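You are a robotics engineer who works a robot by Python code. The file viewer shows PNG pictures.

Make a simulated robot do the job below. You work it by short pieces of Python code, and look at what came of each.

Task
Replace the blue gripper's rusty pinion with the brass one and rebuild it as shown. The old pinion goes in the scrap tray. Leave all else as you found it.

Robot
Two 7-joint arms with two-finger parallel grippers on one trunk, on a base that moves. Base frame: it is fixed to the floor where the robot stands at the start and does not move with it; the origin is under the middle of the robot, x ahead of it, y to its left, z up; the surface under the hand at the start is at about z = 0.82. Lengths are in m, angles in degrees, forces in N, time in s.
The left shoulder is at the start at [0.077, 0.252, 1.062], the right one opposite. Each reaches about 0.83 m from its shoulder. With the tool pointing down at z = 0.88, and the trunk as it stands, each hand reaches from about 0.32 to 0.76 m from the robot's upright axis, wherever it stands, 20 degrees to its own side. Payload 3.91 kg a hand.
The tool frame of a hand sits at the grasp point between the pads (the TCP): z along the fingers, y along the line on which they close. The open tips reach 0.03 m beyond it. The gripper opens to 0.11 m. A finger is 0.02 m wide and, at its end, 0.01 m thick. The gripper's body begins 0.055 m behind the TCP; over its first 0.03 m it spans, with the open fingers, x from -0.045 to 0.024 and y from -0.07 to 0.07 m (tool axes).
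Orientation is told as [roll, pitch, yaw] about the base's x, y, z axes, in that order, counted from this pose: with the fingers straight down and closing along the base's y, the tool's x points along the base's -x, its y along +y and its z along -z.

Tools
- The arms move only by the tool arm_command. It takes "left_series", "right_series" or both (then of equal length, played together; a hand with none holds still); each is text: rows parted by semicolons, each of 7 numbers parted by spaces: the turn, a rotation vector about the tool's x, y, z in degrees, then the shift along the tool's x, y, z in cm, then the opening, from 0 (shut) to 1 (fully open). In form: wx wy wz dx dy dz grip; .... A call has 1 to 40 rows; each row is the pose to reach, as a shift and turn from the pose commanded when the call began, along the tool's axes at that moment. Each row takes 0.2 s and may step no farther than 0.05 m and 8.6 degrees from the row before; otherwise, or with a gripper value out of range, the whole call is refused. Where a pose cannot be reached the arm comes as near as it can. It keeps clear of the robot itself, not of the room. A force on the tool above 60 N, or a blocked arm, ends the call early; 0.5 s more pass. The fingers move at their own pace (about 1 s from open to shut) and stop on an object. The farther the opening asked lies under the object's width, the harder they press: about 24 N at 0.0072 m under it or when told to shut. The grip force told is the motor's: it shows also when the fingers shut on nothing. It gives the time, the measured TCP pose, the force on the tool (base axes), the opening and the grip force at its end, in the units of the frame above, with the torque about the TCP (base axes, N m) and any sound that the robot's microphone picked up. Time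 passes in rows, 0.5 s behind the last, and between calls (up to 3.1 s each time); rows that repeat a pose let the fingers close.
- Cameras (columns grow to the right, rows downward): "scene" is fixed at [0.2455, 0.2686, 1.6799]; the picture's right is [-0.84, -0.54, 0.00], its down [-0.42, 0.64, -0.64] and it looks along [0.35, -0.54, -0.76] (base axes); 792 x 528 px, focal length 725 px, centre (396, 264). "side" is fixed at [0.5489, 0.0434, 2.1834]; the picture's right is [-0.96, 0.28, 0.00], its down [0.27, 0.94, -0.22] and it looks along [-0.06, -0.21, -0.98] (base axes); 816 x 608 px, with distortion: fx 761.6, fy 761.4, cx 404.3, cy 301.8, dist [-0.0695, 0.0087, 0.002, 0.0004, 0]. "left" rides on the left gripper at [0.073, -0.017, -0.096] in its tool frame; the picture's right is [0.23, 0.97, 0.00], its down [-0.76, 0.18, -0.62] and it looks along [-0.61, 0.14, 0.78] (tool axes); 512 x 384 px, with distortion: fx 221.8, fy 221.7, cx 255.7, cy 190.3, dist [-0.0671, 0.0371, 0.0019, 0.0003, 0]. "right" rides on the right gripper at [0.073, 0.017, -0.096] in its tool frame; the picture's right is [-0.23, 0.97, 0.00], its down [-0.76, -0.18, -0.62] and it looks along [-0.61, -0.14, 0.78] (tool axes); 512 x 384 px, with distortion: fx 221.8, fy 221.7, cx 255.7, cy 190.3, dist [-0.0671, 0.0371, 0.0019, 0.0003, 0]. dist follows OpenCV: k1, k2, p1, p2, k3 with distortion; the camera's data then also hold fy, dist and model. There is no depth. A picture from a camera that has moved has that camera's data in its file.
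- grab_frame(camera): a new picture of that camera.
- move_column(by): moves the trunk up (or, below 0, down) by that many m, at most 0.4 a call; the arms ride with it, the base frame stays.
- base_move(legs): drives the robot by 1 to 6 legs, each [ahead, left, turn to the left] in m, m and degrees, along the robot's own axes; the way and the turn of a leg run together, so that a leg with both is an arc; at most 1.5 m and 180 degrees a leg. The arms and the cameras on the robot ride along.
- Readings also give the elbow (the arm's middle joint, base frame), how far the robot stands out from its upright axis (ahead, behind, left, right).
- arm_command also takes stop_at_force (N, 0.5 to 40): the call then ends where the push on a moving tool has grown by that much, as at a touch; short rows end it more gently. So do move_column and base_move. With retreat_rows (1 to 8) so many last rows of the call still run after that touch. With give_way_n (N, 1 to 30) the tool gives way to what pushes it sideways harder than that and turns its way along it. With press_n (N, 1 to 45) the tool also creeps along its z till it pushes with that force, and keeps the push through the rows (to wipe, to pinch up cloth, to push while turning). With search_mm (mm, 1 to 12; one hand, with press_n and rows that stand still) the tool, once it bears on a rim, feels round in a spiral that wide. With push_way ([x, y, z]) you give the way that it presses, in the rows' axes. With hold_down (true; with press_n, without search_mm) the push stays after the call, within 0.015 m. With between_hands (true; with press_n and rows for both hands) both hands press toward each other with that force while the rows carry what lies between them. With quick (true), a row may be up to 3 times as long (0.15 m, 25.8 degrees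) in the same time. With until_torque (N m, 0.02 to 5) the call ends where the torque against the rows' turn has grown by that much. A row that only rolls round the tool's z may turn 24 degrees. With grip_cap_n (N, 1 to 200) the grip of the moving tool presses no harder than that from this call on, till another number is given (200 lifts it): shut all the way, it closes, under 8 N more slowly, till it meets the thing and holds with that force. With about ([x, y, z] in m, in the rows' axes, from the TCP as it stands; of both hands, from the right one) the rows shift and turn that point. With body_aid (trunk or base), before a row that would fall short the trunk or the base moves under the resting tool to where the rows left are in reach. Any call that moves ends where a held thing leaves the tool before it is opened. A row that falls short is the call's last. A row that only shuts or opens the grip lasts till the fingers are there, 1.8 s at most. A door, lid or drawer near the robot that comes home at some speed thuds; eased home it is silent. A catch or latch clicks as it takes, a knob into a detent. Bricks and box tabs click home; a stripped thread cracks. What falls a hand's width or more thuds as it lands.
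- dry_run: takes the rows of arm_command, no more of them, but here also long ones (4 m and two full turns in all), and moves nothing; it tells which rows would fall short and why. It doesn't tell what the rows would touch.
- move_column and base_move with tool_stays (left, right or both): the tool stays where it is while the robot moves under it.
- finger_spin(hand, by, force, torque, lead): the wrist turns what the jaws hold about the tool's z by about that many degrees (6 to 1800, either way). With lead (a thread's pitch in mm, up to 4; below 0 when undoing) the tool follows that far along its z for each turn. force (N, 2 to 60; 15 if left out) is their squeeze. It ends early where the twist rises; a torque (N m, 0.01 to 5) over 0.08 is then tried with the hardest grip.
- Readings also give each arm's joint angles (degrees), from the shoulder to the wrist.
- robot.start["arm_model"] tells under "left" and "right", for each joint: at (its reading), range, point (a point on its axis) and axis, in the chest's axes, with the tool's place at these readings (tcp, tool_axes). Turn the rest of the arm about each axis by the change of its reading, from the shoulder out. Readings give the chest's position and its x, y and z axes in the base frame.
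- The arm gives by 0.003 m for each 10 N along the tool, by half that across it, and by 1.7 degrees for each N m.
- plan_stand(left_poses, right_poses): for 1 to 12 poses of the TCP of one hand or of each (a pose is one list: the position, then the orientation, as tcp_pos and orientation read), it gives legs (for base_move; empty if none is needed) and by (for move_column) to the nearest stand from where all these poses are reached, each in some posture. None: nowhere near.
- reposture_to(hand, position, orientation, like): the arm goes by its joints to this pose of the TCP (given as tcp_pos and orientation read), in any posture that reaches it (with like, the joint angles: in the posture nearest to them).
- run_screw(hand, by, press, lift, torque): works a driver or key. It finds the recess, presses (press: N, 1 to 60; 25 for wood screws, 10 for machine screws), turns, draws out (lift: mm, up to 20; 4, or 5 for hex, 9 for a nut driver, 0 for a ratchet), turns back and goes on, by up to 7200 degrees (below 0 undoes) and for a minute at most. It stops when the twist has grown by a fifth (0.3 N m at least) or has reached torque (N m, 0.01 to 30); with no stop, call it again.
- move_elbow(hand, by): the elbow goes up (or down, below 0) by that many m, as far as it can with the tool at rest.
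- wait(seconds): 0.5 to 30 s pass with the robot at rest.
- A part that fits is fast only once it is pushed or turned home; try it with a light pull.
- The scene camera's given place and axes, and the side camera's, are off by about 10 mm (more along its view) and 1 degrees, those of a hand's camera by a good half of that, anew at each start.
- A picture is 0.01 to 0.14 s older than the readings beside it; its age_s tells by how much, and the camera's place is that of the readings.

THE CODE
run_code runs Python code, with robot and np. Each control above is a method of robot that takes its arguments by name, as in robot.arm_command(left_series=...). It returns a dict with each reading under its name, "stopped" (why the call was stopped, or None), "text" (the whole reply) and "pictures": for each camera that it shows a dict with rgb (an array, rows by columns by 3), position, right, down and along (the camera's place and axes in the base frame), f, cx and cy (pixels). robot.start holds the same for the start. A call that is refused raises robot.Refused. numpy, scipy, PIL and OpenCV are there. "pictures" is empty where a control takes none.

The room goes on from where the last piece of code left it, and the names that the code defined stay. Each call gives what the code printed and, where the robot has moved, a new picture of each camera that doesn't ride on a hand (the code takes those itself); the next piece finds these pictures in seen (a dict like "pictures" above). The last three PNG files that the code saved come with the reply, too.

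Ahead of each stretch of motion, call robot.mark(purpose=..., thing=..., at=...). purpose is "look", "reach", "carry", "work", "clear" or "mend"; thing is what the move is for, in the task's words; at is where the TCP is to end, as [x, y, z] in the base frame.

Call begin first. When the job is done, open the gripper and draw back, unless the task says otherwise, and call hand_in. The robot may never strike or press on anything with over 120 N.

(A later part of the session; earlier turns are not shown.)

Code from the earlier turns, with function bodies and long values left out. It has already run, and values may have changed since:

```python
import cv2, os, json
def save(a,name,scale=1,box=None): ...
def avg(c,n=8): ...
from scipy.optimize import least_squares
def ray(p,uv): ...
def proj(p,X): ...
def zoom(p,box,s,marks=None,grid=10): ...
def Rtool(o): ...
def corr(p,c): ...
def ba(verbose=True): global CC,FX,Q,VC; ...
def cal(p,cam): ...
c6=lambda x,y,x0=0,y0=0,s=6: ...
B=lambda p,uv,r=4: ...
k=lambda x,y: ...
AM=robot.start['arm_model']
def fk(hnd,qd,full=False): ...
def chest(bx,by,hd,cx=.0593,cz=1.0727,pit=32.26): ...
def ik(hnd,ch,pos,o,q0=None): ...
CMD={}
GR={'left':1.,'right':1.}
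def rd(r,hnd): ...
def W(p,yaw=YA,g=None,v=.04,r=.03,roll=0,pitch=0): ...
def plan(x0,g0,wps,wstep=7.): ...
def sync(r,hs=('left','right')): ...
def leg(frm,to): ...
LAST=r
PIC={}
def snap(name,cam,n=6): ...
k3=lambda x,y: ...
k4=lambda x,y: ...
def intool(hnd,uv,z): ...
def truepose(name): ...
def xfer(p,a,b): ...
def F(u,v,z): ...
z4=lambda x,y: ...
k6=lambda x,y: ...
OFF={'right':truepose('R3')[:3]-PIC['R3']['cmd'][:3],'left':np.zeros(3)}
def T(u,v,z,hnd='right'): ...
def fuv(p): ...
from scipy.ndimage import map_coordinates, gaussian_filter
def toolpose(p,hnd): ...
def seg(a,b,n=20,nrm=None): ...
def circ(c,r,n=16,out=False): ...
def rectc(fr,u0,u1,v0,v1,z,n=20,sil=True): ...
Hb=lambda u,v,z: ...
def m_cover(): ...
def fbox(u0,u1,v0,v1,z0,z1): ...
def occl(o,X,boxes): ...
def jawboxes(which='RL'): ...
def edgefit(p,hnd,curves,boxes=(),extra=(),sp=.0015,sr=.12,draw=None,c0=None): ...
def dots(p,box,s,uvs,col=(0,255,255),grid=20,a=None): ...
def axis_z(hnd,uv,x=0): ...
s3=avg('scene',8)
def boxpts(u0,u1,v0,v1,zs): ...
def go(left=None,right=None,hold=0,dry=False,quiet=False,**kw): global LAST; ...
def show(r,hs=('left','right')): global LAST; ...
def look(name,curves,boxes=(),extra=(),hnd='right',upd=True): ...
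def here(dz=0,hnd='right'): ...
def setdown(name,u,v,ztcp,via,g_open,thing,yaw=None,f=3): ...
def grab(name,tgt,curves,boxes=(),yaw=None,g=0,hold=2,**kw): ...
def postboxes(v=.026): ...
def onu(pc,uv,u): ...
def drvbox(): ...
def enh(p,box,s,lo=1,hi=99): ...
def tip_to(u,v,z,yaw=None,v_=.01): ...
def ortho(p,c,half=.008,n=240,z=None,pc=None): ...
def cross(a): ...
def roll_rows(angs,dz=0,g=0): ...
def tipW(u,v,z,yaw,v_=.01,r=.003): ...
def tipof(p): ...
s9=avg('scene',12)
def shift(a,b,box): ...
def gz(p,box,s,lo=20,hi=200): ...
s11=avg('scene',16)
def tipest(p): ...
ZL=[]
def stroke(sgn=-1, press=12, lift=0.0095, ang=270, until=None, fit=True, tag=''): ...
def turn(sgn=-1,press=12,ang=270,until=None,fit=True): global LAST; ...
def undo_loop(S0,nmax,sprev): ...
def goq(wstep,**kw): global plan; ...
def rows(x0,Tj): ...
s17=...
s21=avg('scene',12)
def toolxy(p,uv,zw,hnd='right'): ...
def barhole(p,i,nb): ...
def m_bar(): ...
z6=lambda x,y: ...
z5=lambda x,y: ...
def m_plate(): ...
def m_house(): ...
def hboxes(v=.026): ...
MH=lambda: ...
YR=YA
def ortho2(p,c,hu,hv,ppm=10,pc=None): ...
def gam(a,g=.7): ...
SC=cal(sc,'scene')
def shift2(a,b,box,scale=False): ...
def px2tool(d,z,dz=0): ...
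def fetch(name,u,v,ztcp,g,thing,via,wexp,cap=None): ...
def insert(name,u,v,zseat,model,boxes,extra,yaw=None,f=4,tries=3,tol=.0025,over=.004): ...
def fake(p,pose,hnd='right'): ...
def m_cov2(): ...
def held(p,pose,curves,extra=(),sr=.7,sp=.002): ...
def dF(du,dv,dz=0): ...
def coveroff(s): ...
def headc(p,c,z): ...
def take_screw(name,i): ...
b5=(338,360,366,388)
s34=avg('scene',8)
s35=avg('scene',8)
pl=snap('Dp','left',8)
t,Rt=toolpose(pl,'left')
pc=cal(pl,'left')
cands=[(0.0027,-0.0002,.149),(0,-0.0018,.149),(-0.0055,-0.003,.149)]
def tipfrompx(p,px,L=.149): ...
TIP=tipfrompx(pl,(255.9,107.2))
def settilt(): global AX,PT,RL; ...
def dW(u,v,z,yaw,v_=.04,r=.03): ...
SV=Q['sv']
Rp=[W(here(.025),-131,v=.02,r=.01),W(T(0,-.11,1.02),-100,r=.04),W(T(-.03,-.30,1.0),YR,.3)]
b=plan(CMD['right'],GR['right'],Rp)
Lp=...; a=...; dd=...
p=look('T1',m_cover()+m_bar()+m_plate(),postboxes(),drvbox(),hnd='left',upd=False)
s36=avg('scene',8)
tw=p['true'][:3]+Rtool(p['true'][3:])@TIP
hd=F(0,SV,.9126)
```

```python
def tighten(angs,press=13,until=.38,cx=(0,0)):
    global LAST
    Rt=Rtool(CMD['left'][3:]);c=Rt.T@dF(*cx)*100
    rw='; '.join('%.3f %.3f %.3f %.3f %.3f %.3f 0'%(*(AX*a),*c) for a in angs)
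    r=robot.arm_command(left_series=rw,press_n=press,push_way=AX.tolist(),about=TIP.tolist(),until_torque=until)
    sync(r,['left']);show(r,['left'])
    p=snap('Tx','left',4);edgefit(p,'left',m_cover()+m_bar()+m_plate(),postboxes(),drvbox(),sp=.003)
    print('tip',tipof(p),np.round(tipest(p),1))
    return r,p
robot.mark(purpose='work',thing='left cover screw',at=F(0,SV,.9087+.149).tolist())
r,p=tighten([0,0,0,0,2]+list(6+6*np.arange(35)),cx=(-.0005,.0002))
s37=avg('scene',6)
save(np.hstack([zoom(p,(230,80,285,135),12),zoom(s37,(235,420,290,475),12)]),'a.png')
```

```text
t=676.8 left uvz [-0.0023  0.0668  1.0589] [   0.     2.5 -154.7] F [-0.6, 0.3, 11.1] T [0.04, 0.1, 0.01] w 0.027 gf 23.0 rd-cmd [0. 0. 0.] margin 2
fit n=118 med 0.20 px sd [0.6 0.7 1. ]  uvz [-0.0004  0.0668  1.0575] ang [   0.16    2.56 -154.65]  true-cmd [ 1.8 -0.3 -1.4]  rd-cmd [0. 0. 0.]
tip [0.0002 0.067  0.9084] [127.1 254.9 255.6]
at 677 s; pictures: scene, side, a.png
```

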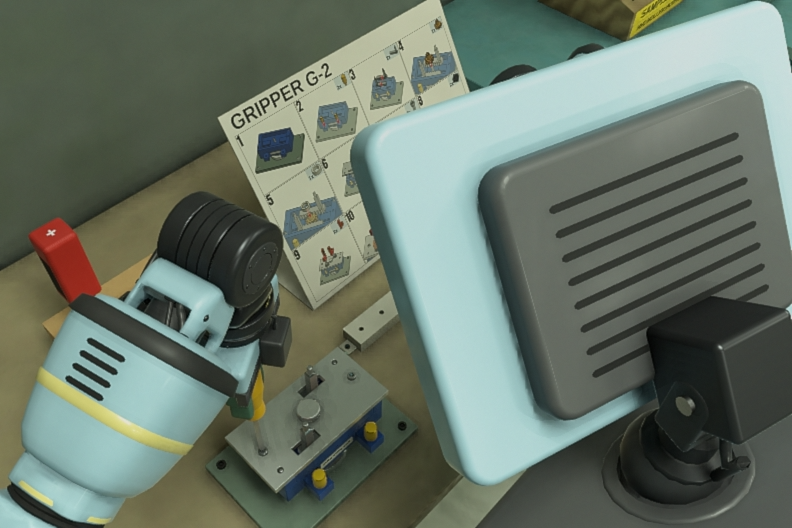

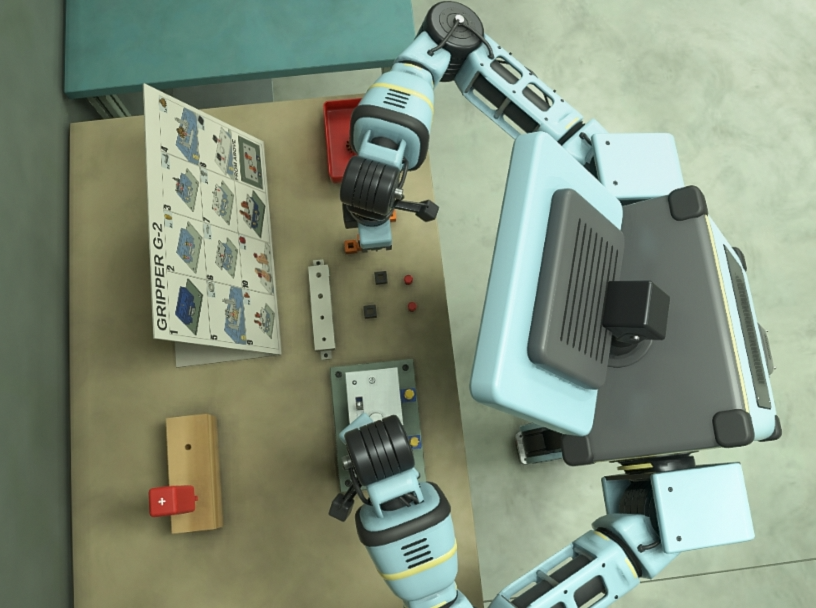

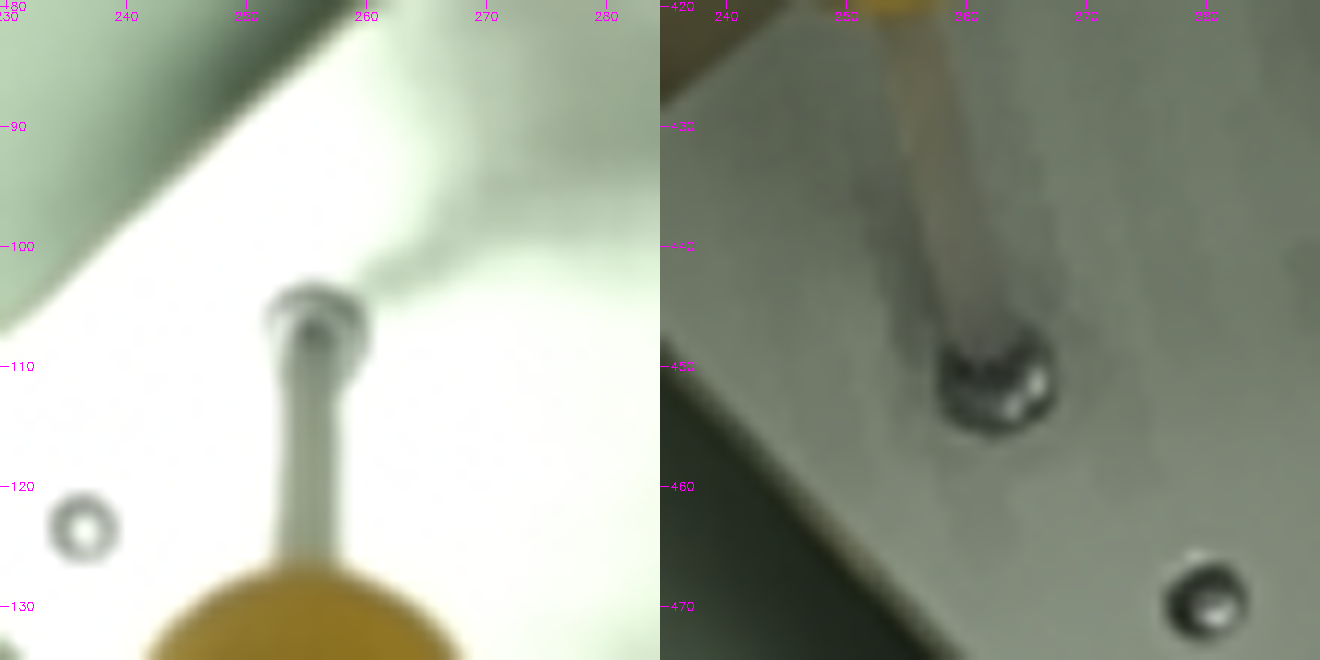

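```python
print(r['left_joint angles'])
q7=r['left_joint angles'][6]
room=min(q7+160,84);print(room)
r,p=tighten([0,2]+list(np.arange(6,room+.1,6)))
print(r['left_joint angles'])
```

```text
[130.7, 30.1, -70.2, 102.8, 101.3, -112.6, -68.9]
84
t=680.4 left uvz [0.0006 0.0683 1.0606] [  0.2   2.4 121.4] F [0.1, 0.3, 12.3] T [-0.02, 0.11, 0.02] w 0.027 gf 23.0 rd-cmd [0. 0. 0.] margin -1
fit n=67 med 0.15 px sd [1.1 0.9 0.7]  uvz [-0.0008  0.0661  1.0578] ang [ -0.16   2.5  121.78]  true-cmd [-1.8 -1.9 -2.8]  rd-cmd [0. 0. 0.]
tip [-0.      0.0661  0.9087] [127.1 254.5 255.4]
[124.3, 29.5, -61.7, 103.0, 98.8, -115.8, -152.6]
at 680 s; pictures: scene, side
```

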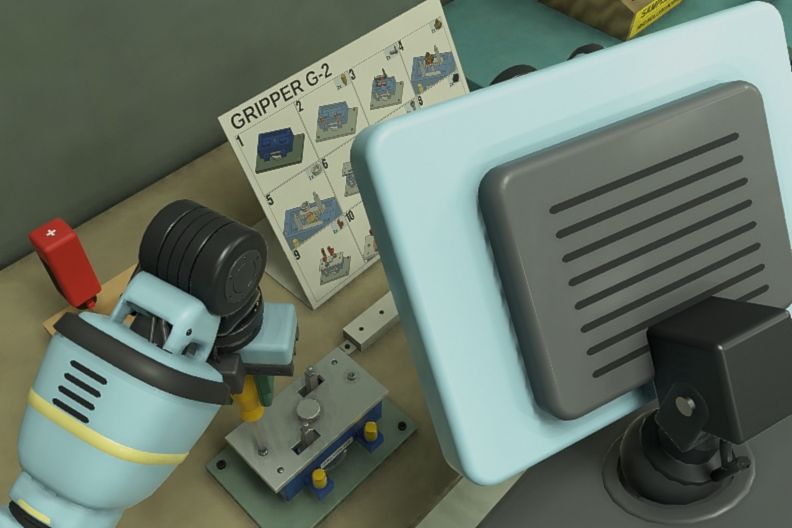

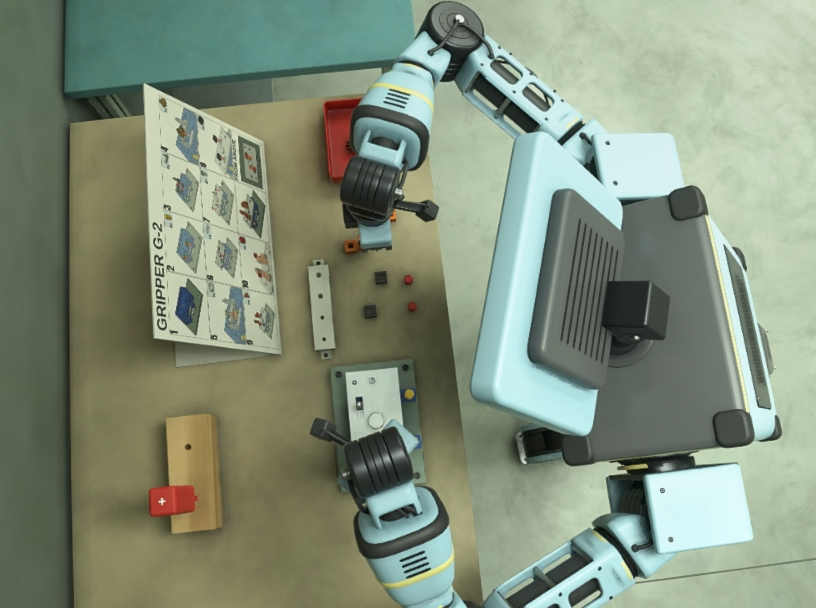

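```python
def windback(ang=276,lift=.0095,cx=(0,0)):
    global LAST
    Rt=Rtool(rd(LAST,'left')[3:]);c=Rt.T@dF(*cx)*100;up=-AX*lift*100
    n=int(np.ceil(ang/23))
    ra=['0 0 0 %.3f %.3f %.3f 0'%tuple(up*.55),'0 0 0 %.3f %.3f %.3f 0'%tuple(up)]+['%.3f %.3f %.3f %.3f %.3f %.3f 0'%(*(-AX*a),*(up+c*a/ang)) for a in np.linspace(0,ang,n+1)[1:]]
    r=robot.arm_command(left_series='; '.join(ra),about=TIP.tolist(),quick=True)
    sync(r,['left']);show(r,['left'])
    p=snap('Tw','left',6);edgefit(p,'left',m_cover()+m_bar()+m_plate(),postboxes(),drvbox(),sp=.003)
    print('tip',tipof(p),np.round(tipest(p),1))
    return r,p
r,pw=windback(288)
tp=tipof(pw)
assert not r['stopped'] and np.hypot(tp[0],tp[1]-SV)<.002
s38=avg('scene',6)
r,p=tighten([0,0,0,2]+list(7+7*np.arange(36)),cx=(-tp[0]*.7,(SV-tp[1])*.7))
save(np.hstack([zoom(PIC['T1'],(240,92,272,124),16),zoom(pw,(240,92,272,124),16),zoom(p,(240,92,272,124),16)]),'a.png')
b6=(248,436,276,464)
save(np.hstack([gz(s,b6,12) for s in (s3,s35,s36,s38)]),'b.png')
```

```text
t=683.9 left uvz [-0.0004  0.0683  1.0648] [ 0.3  2.2 48.9] F [0.0, -0.4, -0.8] T [0.0, 0.0, -0.01] w 0.027 gf 23.0 rd-cmd [0. 0. 0.] margin 15
fit n=88 med 0.20 px sd [0.7 0.6 0.6]  uvz [0.0005 0.0675 1.0611] ang [ 0.28  2.27 49.01]  true-cmd [ 0.7 -1.  -3.7]  rd-cmd [0. 0. 0.]
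tip [0.0001 0.0678 0.912 ] [126.7 254.9 255.6]
t=692.6 left uvz [-0.0008  0.0676  1.0587] [ -0.1   2.2 157.1] F [-0.5, -0.1, 12.0] T [0.0, 0.1, -0.02] w 0.027 gf 23.0 rd-cmd [0. 0. 0.] margin 2
fit n=125 med 0.17 px sd [1.  0.6 0.5]  uvz [0.0009 0.0628 1.0589] ang [ -1.12   2.03 157.21]  true-cmd [ 0.8 -5.   0.2]  rd-cmd [0. 0. 0.]
tip [0.0009 0.066  0.9098] [127.4 254.7 255.3]
at 693 s; pictures: scene, side, a.png, b.png
```

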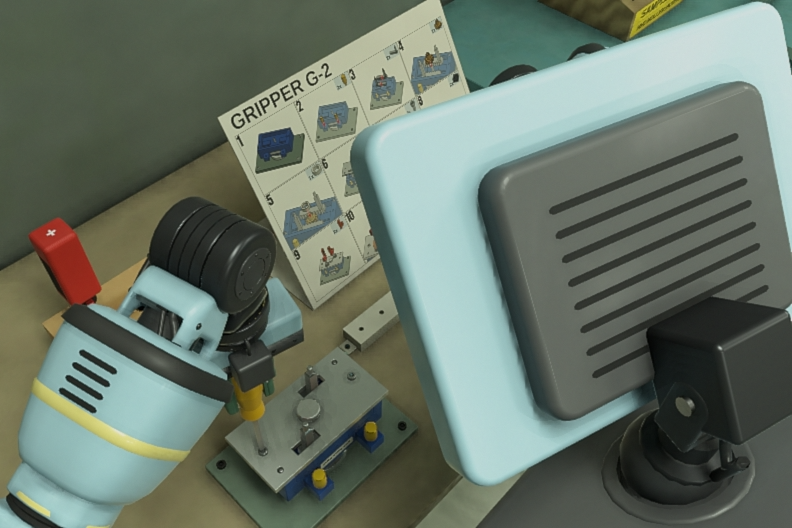

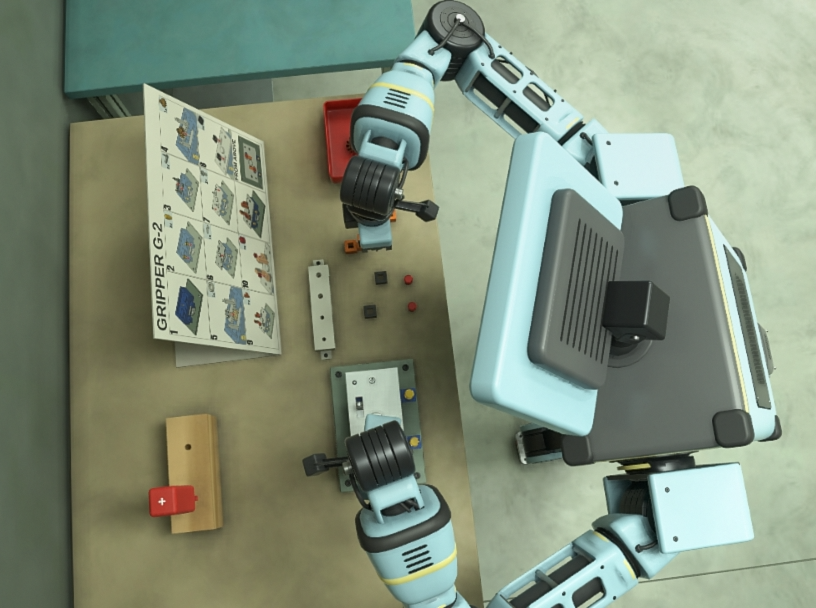

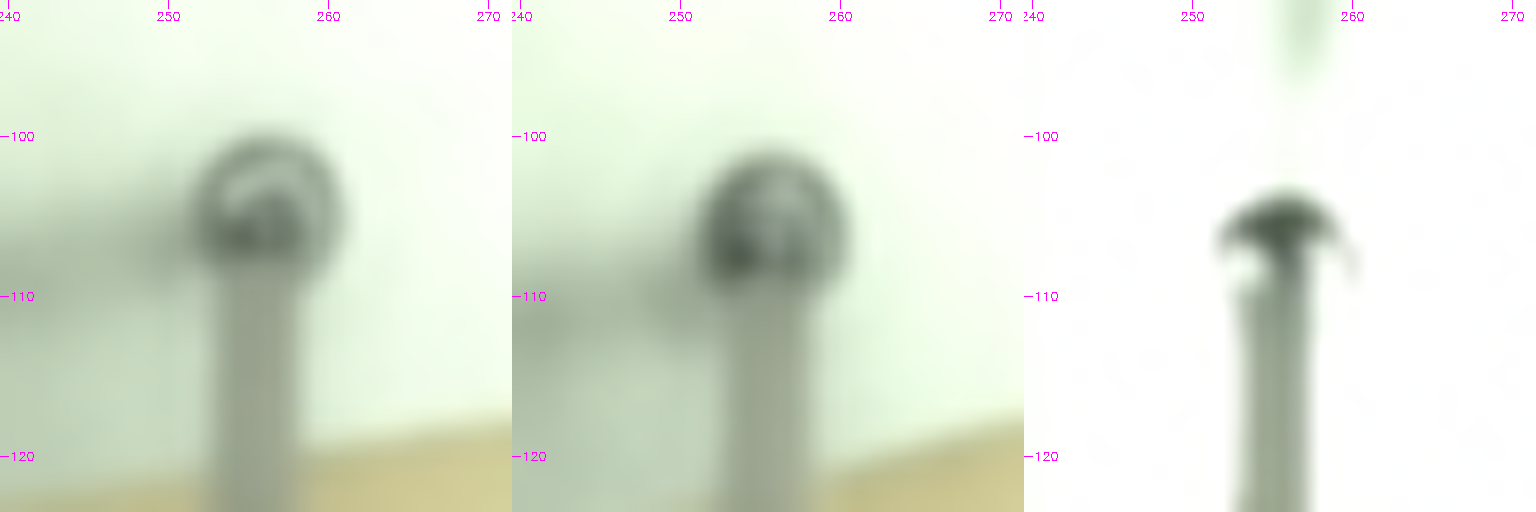

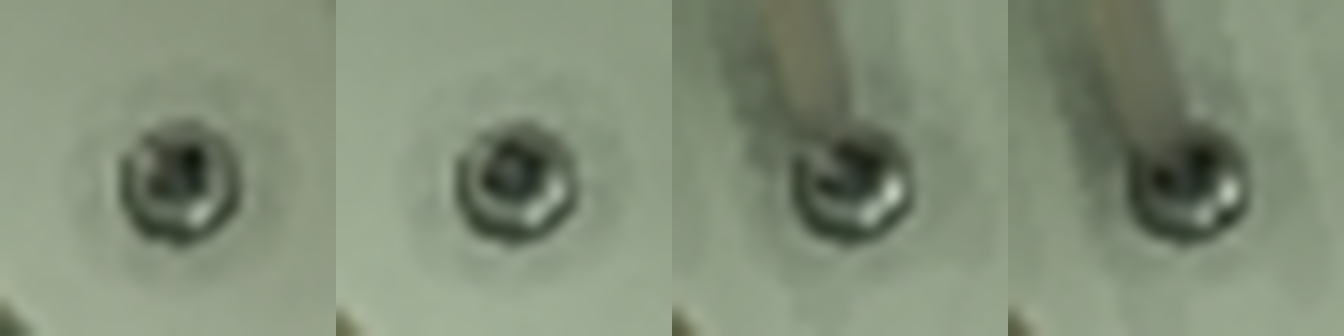

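```python
s39=avg('scene',8)
names=[k for k in ['s6','s7','s8','s9','s10','s11','s13','s14','s15','s16','s17','s36','s37','s38','s39'] if k in globals()]
tiles=[]
for k in names:
    s=globals()[k]
    a=zoom(s['rgb'] if isinstance(s,dict) else s,(225,385,285,465),5,grid=0);cv2.putText(a,k,(5,20),0,.7,(255,255,0),2);tiles.append(a)
while len(tiles)%5: tiles.append(np.zeros_like(tiles[0]))
save(np.vstack([np.hstack(tiles[i:i+5]) for i in range(0,len(tiles),5)]),'a.png')
print(np.round(ZL,4))
for k in PIC:
    if k[0]=='D' and 'true' in PIC[k]: print(k,fuv(PIC[k]['true']),np.round(PIC[k]['true'][3:],1),PIC[k]['rd'][2])
```

```text
[0.9104 0.9109 0.9115 0.9119 0.9131 0.9131 0.913  0.9116 0.912  0.9131 0.9137 0.9143 0.9148 0.9144]
D1 [-0.0003  0.0681  1.081 ] [ -0.3  -0.  -10. ] 1.0833
D1r [-0.0311 -0.2692  0.9994] [ -0.2  -0.1 -10.3] 1.0013
D2 [0.0014 0.068  1.0713] [  0.1  -0.1 -10.3] 1.0738
D3 [0.0006 0.0664 1.0601] [  -0.2   -0.6 -157.6] 1.0621
D4 [-0.0011  0.0664  1.0602] [  0.3  -0.3 -55.8] 1.0616
D5 [0.     0.0643 1.0625] [  0.5  -0.7 124.4] 1.0634
D6 [0.     0.0576 1.0569] [  0.1  -0.  124.5] 1.0594
D7 [0.0004 0.0687 1.0651] [  0.1  -0.1 124.4] 1.0673
D8 [0.0001 0.0684 1.059 ] [  0.    0.1 124.5] 1.062
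D9 [-0.0012  0.0678  1.0564] [   0.5   -0.3 -125.3] 1.062
D10 [-0.0009  0.0679  1.0581] [-0.2  0.5 64.5] 1.0621
D11 [-0.0009  0.0693  1.0649] [  0.2   0.2 154.5] 1.0684
D12 [0.0005 0.065  1.0633] [ -0.1  -0.4 154.6] 1.0656
D13 [-0.0013  0.0669  1.0587] [-0.2 -0.1 64.1] 1.0625
Dx [-0.0015 -0.0673  1.0634] [-1.4  0.2 54.4] 1.0663
D14 [-0.0001  0.068   1.074 ] [ 0.4  0.  64.7] 1.0784
D15 [-0.0016 -0.069   1.0705] [ -0.2   0.4 145.1] 1.073
D16 [-0.0041 -0.0682  1.0602] [-0.6 -0.6 54.5] 1.0627
D17 [-0.0022 -0.0654  1.0817] [-0.   0.1 54.5] 1.0837
at 693 s; pictures: a.png
```

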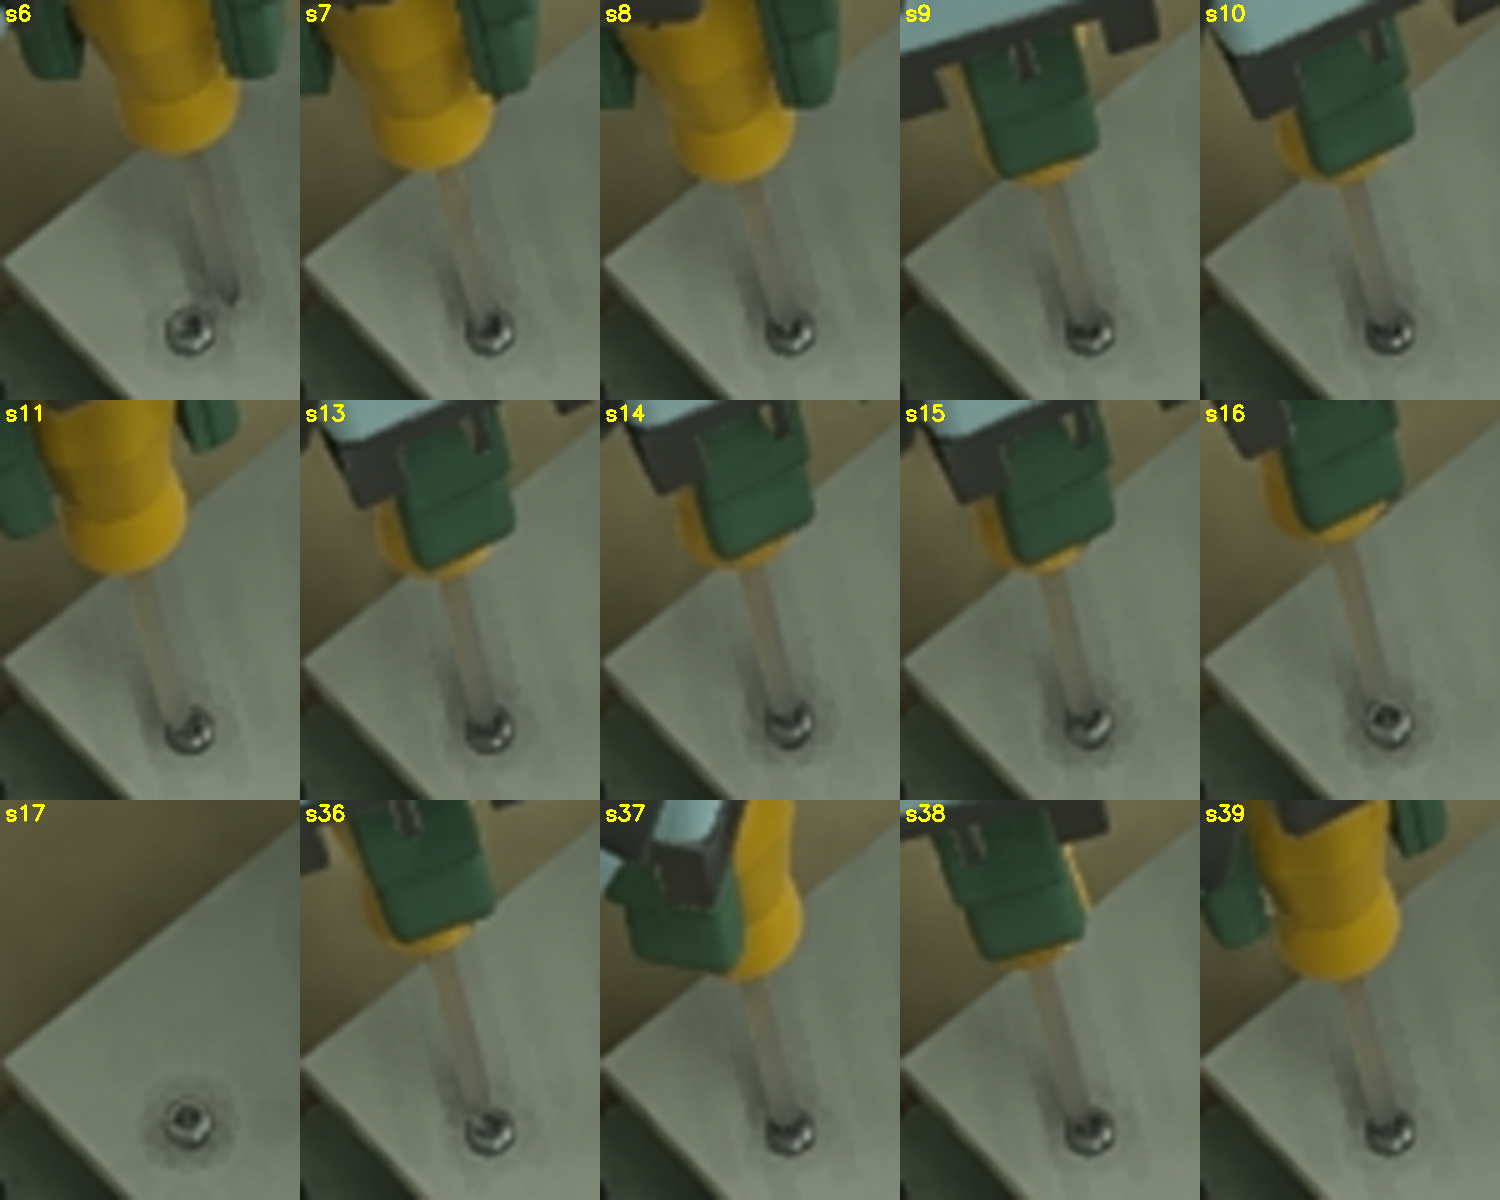

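```python
names=['s3','s6','s7','s8','s9','s10','s11','s13','s33','s34','s35','s36','s37','s38','s39']
tiles=[]
for k in names:
    s=globals()[k]
    a=gz(s,(254,442,271,459),17,20,190).copy();cv2.putText(a,k,(5,20),0,.7,(255,255,0),2);tiles.append(a)
save(np.vstack([np.hstack(tiles[i:i+5]) for i in range(0,len(tiles),5)]),'a.png')
def hw(p):
    im=p['rgbf'];ch=(im[...,0]-im[...,2])
    cy,cx,sx=tipest(p)
    # outline of the handle's lower flare
    pts=[]
    c0=np.array([cx,cy+14])
    for an in np.radians(np.arange(-80,81,4)):
        if abs(an)<np.radians(18): continue
        d=np.array([np.sin(an),-np.cos(an)]);s=np.arange(9,20,.05);q=c0+d*s[:,None]
        g=im.mean(2) if False else im[...,2]/(im.sum(2)+1)
        v=map_coordinates(g,[q[:,1],q[:,0]],order=3);mid=(v[:30].mean()+v[-30:].mean())/2
        i=np.argmax(v>mid);pts.append(q[i])
    pts=np.array(pts)
    rr=least_squares(lambda x:np.hypot(pts[:,0]-x[0],(pts[:,1]-x[1])/.93)-x[2],[*c0,14],loss='soft_l1',f_scale=.2)
    return np.round(rr.x,2),round(float(np.median(np.abs(rr.fun))),2)
for k in ['D1','D2','D3','D7','D8','D9','D10','D11','D13','D14','D15','D16','D17','Dp','T1','Tw','Tx']: print(k,hw(PIC[k]))
```

```text
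D1 (array([255.97, 135.28,  15.11]), 0.18)
D2 (array([256.09, 135.05,  14.92]), 0.13)
D3 (array([256.07, 135.25,  14.22]), 0.06)
D7 (array([256.28, 136.05,  14.13]), 0.14)
D8 (array([256.22, 135.92,  14.05]), 0.14)
D9 (array([255.7 , 136.83,  14.82]), 0.1)
D10 (array([255.43, 136.61,  14.19]), 0.06)
D11 (array([255.31, 137.58,  14.43]), 0.11)
D13 (array([255.5 , 136.41,  14.19]), 0.04)
D14 (array([255.58, 136.59,  14.3 ]), 0.07)
D15 (array([255.75, 137.55,  14.63]), 0.13)
D16 (array([255.74, 137.41,  14.56]), 0.1)
D17 (array([254.37, 139.49,  14.34]), 0.08)
Dp (array([254.96, 139.82,  14.25]), 0.04)
T1 (array([254.99, 139.75,  14.13]), 0.04)
Tw (array([254.81, 140.21,  14.19]), 0.14)
Tx (array([254.72, 141.25,  13.97]), 0.09)
at 693 s; pictures: a.png
```

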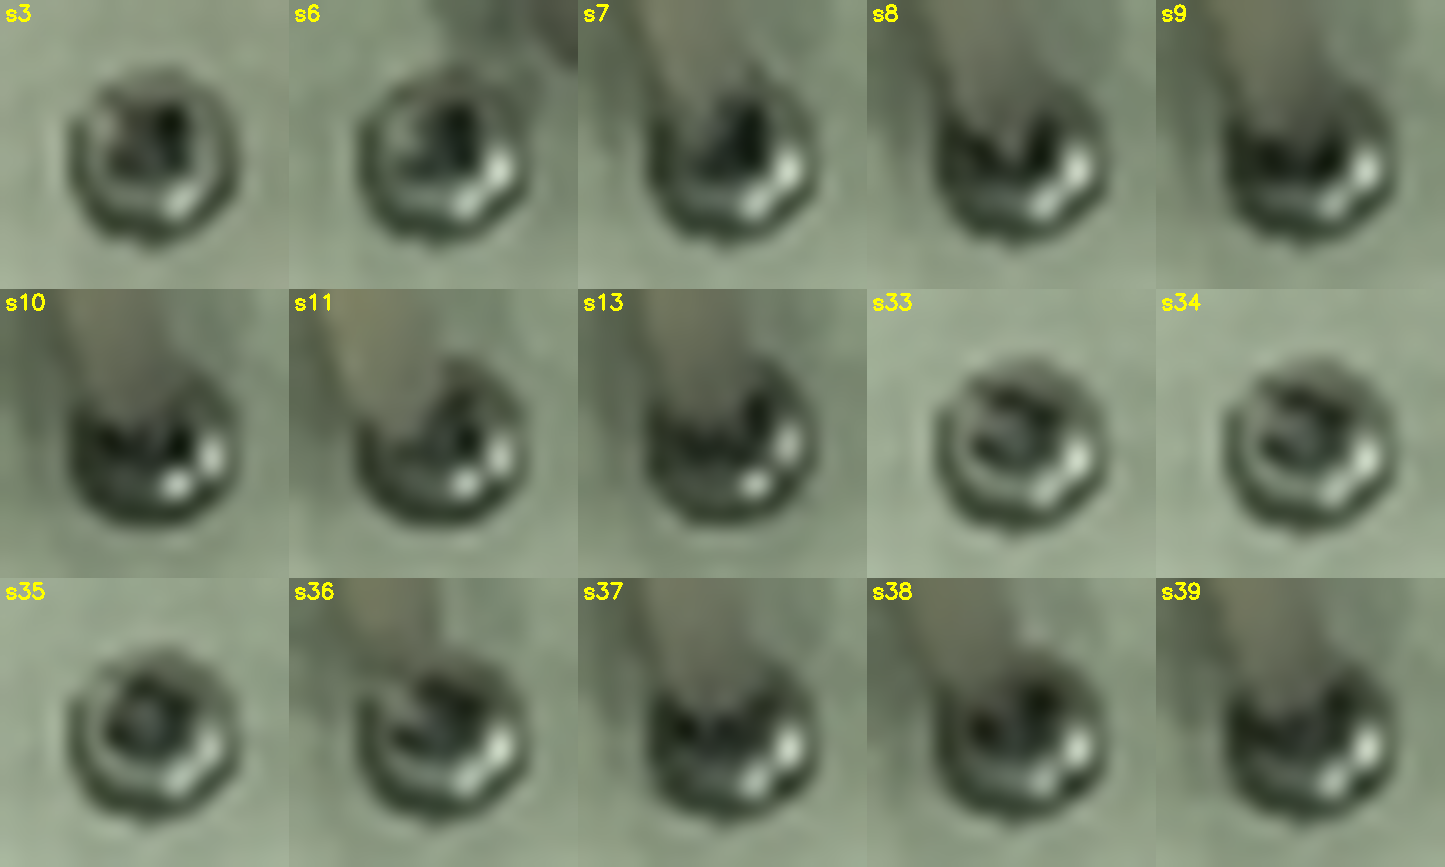

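```python
print(LAST['left_joint angles'])
r,p=tighten([0,1]+list(np.arange(4,41,4)),press=15,until=.1)
print(r['stopped'],r['left_joint angles'])
```

```text
[128.2, 30.2, -66.8, 103.1, 100.2, -113.3, -117.0]
t=695.9 left uvz [-0.0007  0.068   1.0584] [  0.1   2.3 117. ] F [-0.4, -0.5, 13.6] T [0.06, 0.18, 0.02] w 0.027 gf 23.0 rd-cmd [0. 0. 0.] margin -0
fit n=74 med 0.19 px sd [1.  0.6 0.5]  uvz [-0.0005  0.065   1.0573] ang [ -0.39   2.24 117.42]  true-cmd [-0.4 -2.9 -1.1]  rd-cmd [0. 0. 0.]
tip [0.0004 0.0659 0.9082] [127.4 254.5 255.5]
None [125.1, 29.7, -62.9, 102.8, 99.3, -115.1, -157.1]
at 696 s; pictures: scene, side
```

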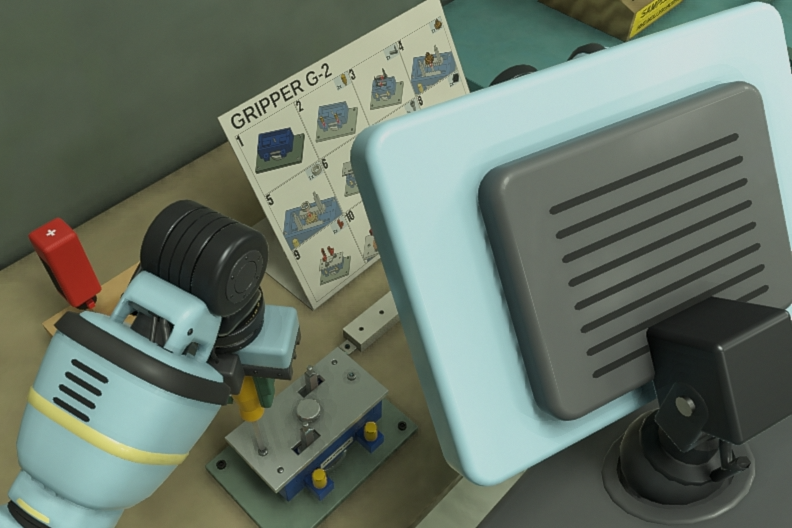

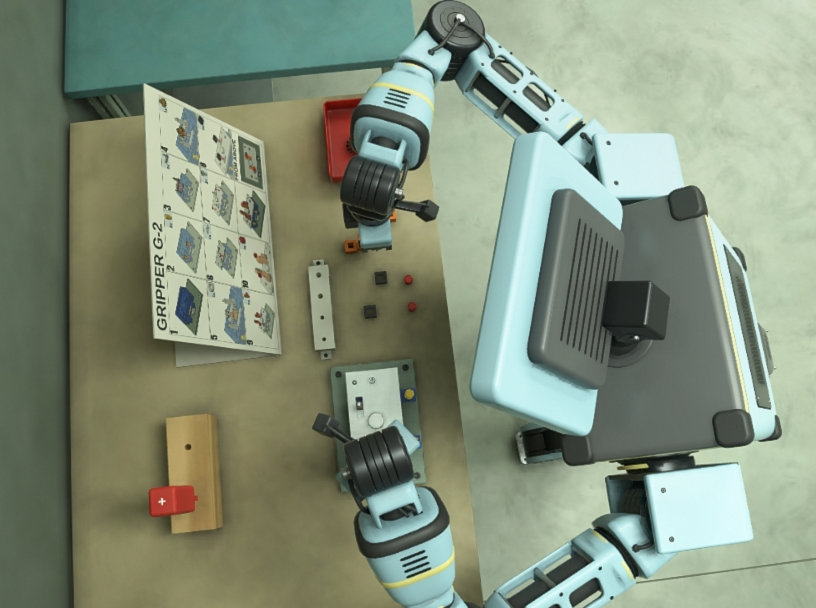

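```python
r,pw=windback(253,lift=.0115,cx=(-.0006,.0002))
tp=tipof(pw)
assert not r['stopped'] and np.hypot(tp[0],tp[1]-SV)<.002
s40=avg('scene',6)
r,p=tighten([0,0,0,0,2]+list(6+6*np.arange(25)),press=16,until=.1)
print(r['stopped'],r['left_joint angles'])
s41=avg('scene',6)
save(np.hstack([zoom(PIC['T1'],(240,92,272,124),16),zoom(pw,(240,92,272,124),16),zoom(p,(240,92,272,124),16)]),'a.png')
save(np.hstack([gz(s,(254,442,271,459),17,20,190) for s in (s9,s36,s39,s40,s41)]),'b.png')
```

```text
t=698.9 left uvz [0.0018 0.0681 1.063 ] [ 0.3  2.6 10.2] F [-0.4, -0.4, -0.5] T [0.03, -0.04, 0.02] w 0.027 gf 22.8 rd-cmd [0. 0. 0.] margin 16
fit n=110 med 0.20 px sd [1.3 0.6 0.7]  uvz [0.0013 0.0667 1.0619] ang [ 0.61  2.66 10.36]  true-cmd [-0.7 -1.3 -1.1]  rd-cmd [0. 0. 0.]
tip [-0.0001  0.0676  0.9128] [126.9 255.2 255. ]
t=705.4 left uvz [-0.0014  0.0681  1.0585] [   0.2    2.2 -139.7] F [-1.1, -1.4, 16.7] T [-0.12, 0.1, -0.01] w 0.027 gf 23.2 rd-cmd [0. 0. 0.] margin 7
fit n=91 med 0.20 px sd [0.7 0.8 0.8]  uvz [0.0002 0.0682 1.0571] ang [   0.41    2.05 -139.56]  true-cmd [ 1.5 -0.2 -1.4]  rd-cmd [0. 0. 0.]
tip [0.0005 0.0671 0.908 ] [127.3 254.8 255.6]
None [136.3, 31.6, -77.2, 102.3, 105.2, -107.7, -55.5]
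at 705 s; pictures: scene, side, a.png, b.png
```

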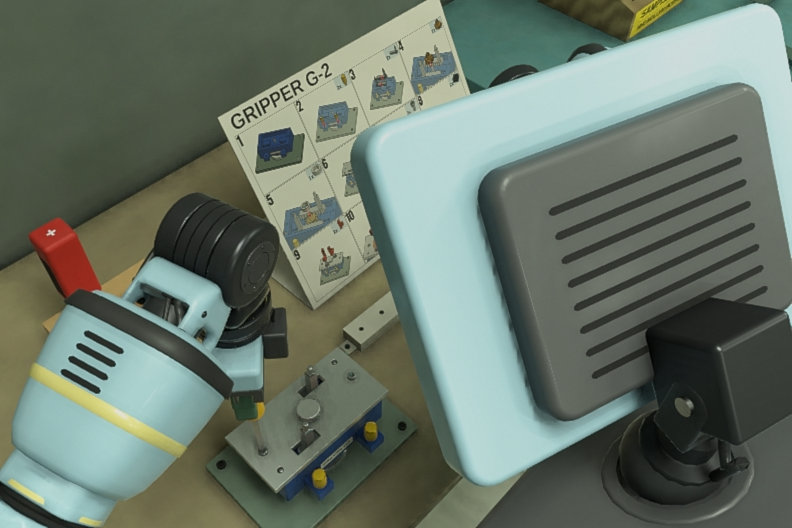

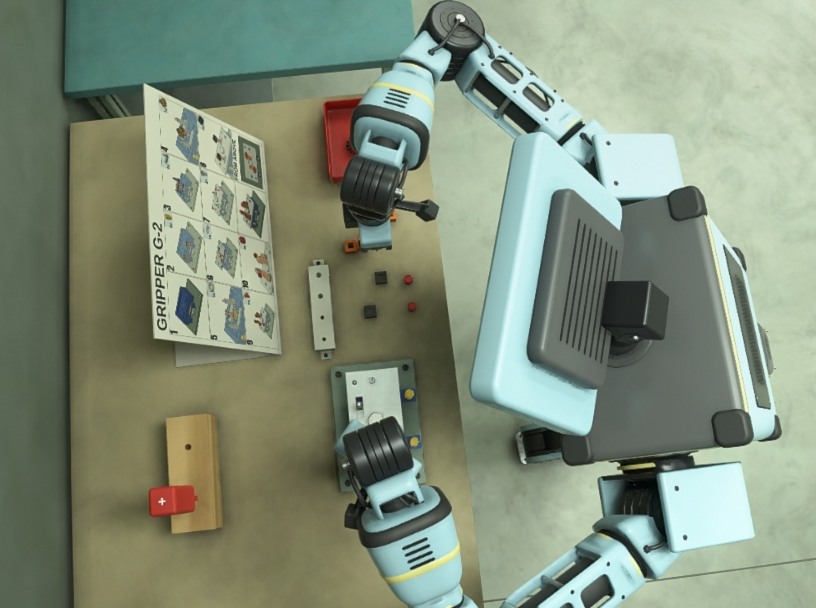

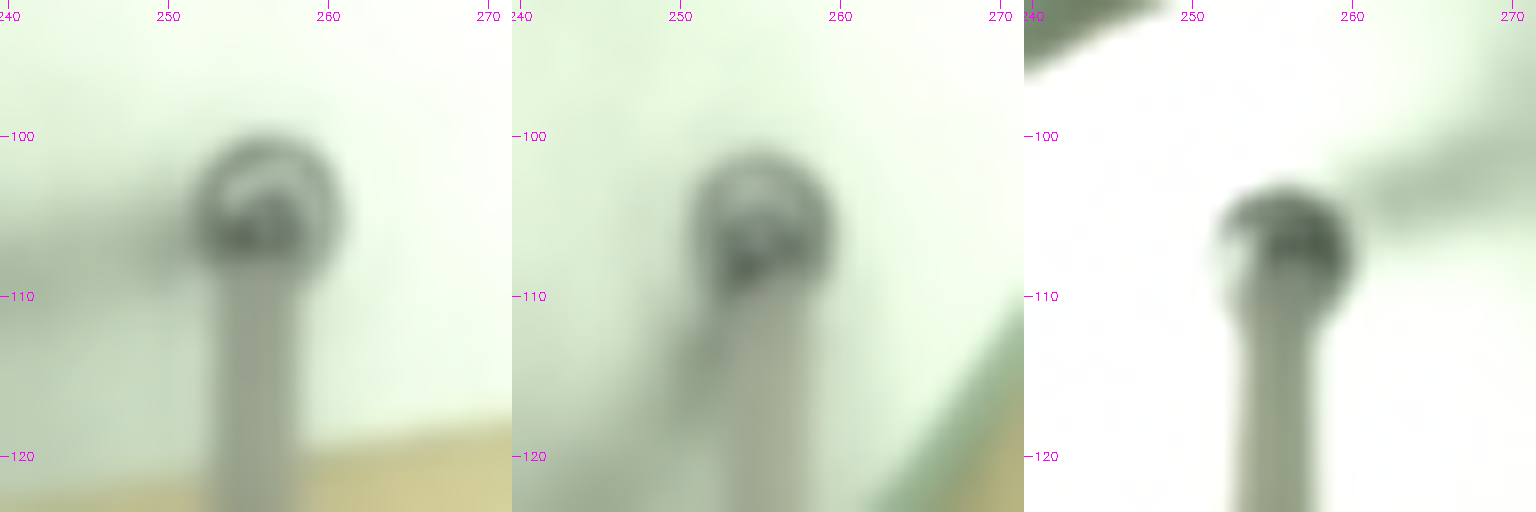

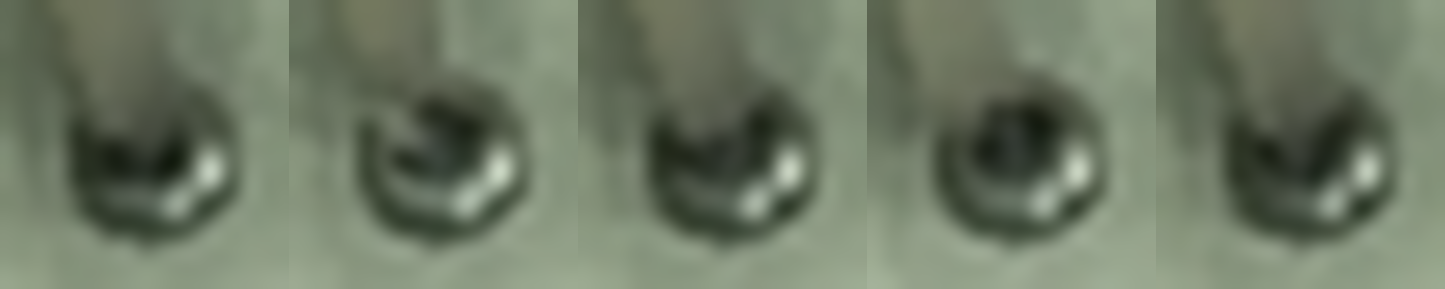

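```python
print(list(robot.start.keys()))
print(LAST['text'])
print([k for k in LAST.keys() if k not in robot.start])
import linecache
ks=[k for k in linecache.cache.keys() if '<' in k or 'code' in k or 'piece' in k]
print(len(ks),ks[:5],ks[-5:])
```

```text
['stopped', 'text', 'time_s', 'left_tcp_pos', 'left_orientation', 'left_wrist_force', 'left_ft_torque', 'left_grip_width', 'left_finger_force', 'left_joint angles', 'left_elbow', 'right_tcp_pos', 'right_orientation', 'right_wrist_force', 'right_ft_torque', 'right_grip_width', 'right_finger_force', 'right_joint angles', 'right_elbow', 'trunk travel left (down, up)', 'robot x, y, heading', 'stands out', 'chest position', 'chest axes', 'pictures', 'arm_model']
time_s: 705.4
left_tcp_pos: [0.568, 0.0178, 1.0585]
left_orientation: [0.2, 2.2, -139.7]
left_wrist_force: [-1.1, -1.4, 16.7]
left_ft_torque: [-0.12, 0.1, -0.01]
left_grip_width: 0.027
left_finger_force: 23.2
left_joint angles: [136.3, 31.6, -77.2, 102.3, 105.2, -107.7, -55.5]
left_elbow: [0.5073, 0.3013, 1.1492]
right_tcp_pos: [0.4729, -0.3404, 1.0049]
right_orientation: [-0.1, 0.0, -9.9]
right_wrist_force: [0.3, 1.0, -0.4]
right_ft_torque: [-0.03, 0.02, 0.0]
right_grip_width: 0.0325
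right_finger_force: 0.0
right_joint angles: [132.7, 52.5, -80.4, 116.7, -75.4, 103.3, -113.6]
right_elbow: [0.2874, -0.5735, 1.1142]
left joints allow a turn about the tool's z of: [110.0, -240.0]
trunk travel left (down, up): [-0.334, 0.18]
robot x, y, heading: [0.0783, -0.0296, -9.9]
stands out: [0.529, 0.311, 0.47, 0.567]
chest position: [0.1383, -0.0399, 1.081]
chest axes: [[0.8377, -0.1481, -0.5257], [0.1742, 0.9847, 0.0003], [0.5176, -0.0918, 0.8507]]
["left joints allow a turn about the tool's z of"]
101 ['code0', 'code1', 'code2', 'code3', 'code4'] ['code96', 'code97', 'code98', 'code99', 'code100']
at 705 s; pictures: none, as the robot has not moved
```

```python
def lowedge(s,xs=(260,265),ys=(453,459)):
    g=s['rgbf'].mean(2);o=[]
    for x in range(*xs):
        col=g[ys[0]:ys[1]+1,x];bg=g[458:461,x].mean()
        o.append(col/bg)
    return np.array(o).mean(0)
for k in ['s2','s3','s6','s7','s8','s9','s10','s11','s13','s14','s15','s16','s31','s32','s33','s34','s35','s36','s37','s38','s39','s40','s41']:
    s=globals()[k]
    if isinstance(s,dict) and 'rgbf' in s: print(k,np.round(lowedge(s),2))
tiles=[]
for k in ['scL_pre','scL_spin','scL_spin2','scR_pre','scR_spin','scR_spin2']:
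    p_=PIC[k];c=F(0,SV if 'scL' in k else -SV,.913);uv=np.round(proj(p_.get('cal',cal(p_,'right')),c)).astype(int)
    tiles.append(enh(p_,(uv[0]-14,uv[1]-14,uv[0]+14,uv[1]+14),16))
save(np.vstack([np.hstack(tiles[:3]),np.hstack(tiles[3:])]),'a.png')
```

```text
s2 [0.81 0.69 0.54 0.81 0.96 0.98 1.  ]
s3 [0.81 0.69 0.54 0.81 0.96 0.98 1.  ]
s6 [0.83 0.71 0.55 0.82 0.95 0.97 1.  ]
s7 [0.76 0.68 0.54 0.84 0.97 0.98 1.  ]
s8 [0.71 0.69 0.55 0.84 0.97 0.98 1.  ]
s9 [0.72 0.66 0.54 0.84 0.96 0.98 1.  ]
s10 [0.74 0.56 0.54 0.91 0.95 0.97 1.01]
s11 [0.74 0.55 0.54 0.91 0.95 0.97 1.  ]
s13 [0.75 0.6  0.6  0.94 0.95 0.97 1.  ]
s14 [0.51 0.53 0.83 0.89 0.92 0.97 1.01]
s15 [0.56 0.56 0.81 0.87 0.9  0.97 1.01]
s16 [0.56 0.57 0.81 0.86 0.9  0.96 1.  ]
s31 [0.71 0.76 0.87 0.85 0.82 0.86 1.  ]
s32 [0.81 0.66 0.53 0.86 0.98 0.97 1.  ]
s33 [0.82 0.67 0.53 0.86 0.98 0.98 1.  ]
s34 [0.82 0.67 0.53 0.86 0.98 0.98 1.  ]
s35 [0.82 0.67 0.54 0.87 0.98 0.98 1.  ]
s36 [0.84 0.69 0.54 0.86 0.98 0.98 1.  ]
s37 [0.71 0.68 0.55 0.85 0.97 0.98 1.  ]
s38 [0.75 0.68 0.54 0.86 0.97 0.97 1.  ]
s39 [0.73 0.68 0.55 0.85 0.97 0.98 1.  ]
s40 [0.75 0.68 0.54 0.86 0.98 0.98 1.  ]
s41 [0.68 0.66 0.55 0.86 0.98 0.98 1.  ]
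at 705 s; pictures: a.png
```

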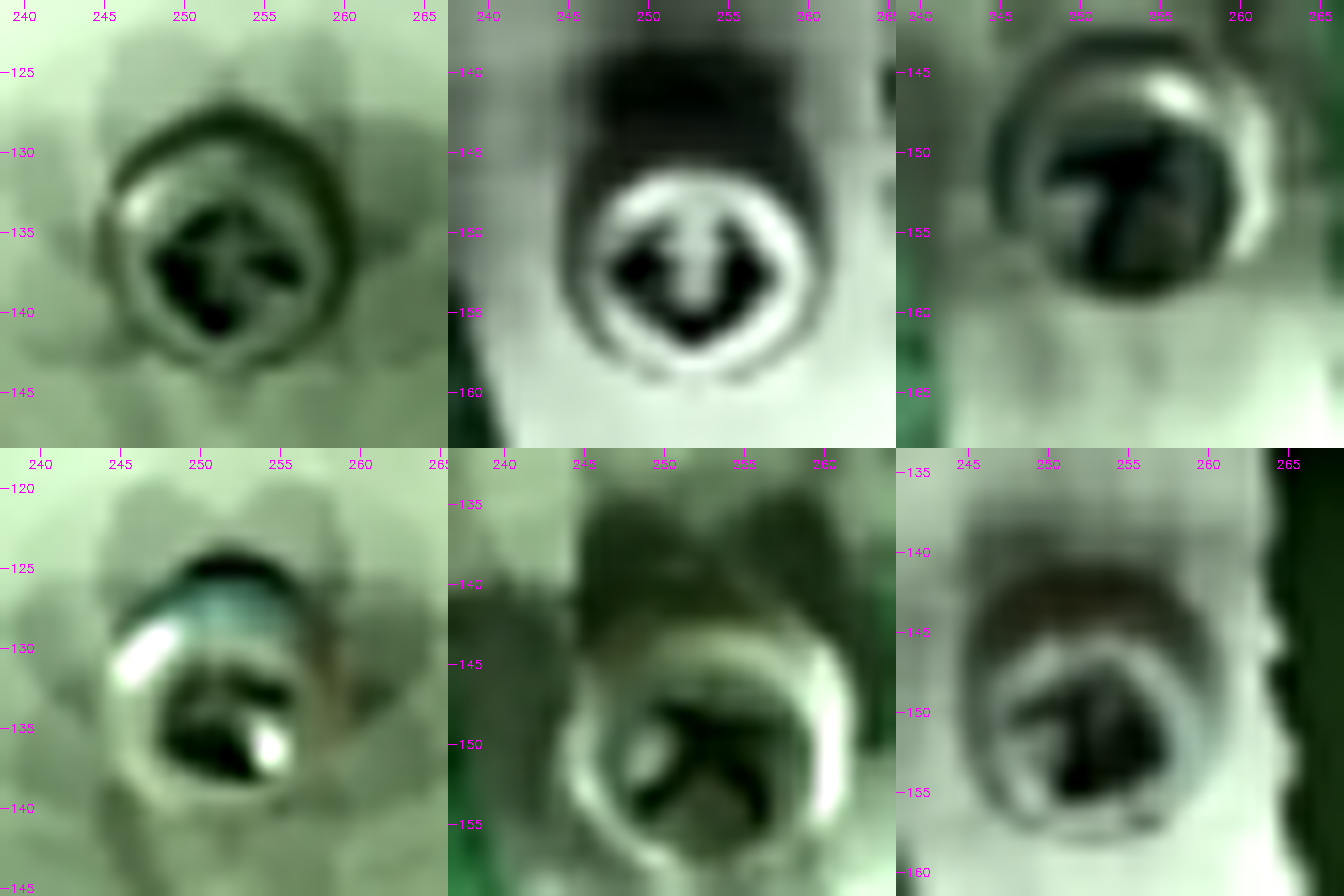

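```python
def twist(angs,until,dz=0):
    rw='; '.join('%.3f %.3f %.3f %.3f %.3f %.3f 0'%(*(AX*a),*(AX*dz*100)) for a in angs)
    r=robot.arm_command(left_series=rw,about=TIP.tolist(),until_torque=until)
    sync(r,['left']);show(r,['left']);print('   stopped:',r['stopped'],r['left_joint angles'][6])
    return r
r=twist(np.arange(4,101,4),.05)
s42=avg('scene',6)
save(np.hstack([gz(s,(235,400,285,460),8,20,190) for s in (s11,s39,s41,s42)]),'b.png')
```

```text
t=707.4 left uvz [-0.0014  0.0674  1.0587] [   0.     2.7 -165.3] F [-0.4, -0.8, 1.6] T [0.07, 0.01, -0.03] w 0.027 gf 23.2 rd-cmd [0. 0. 0.] margin 11
   | stopped in row 8 (left hand): the torque grew by the amount asked; the commanded pose is now the measured one
   stopped: stopped in row 8 (left hand): the torque grew by the amount asked; the commanded pose is now the measured one -81.6
at 707 s; pictures: scene, side, b.png
```

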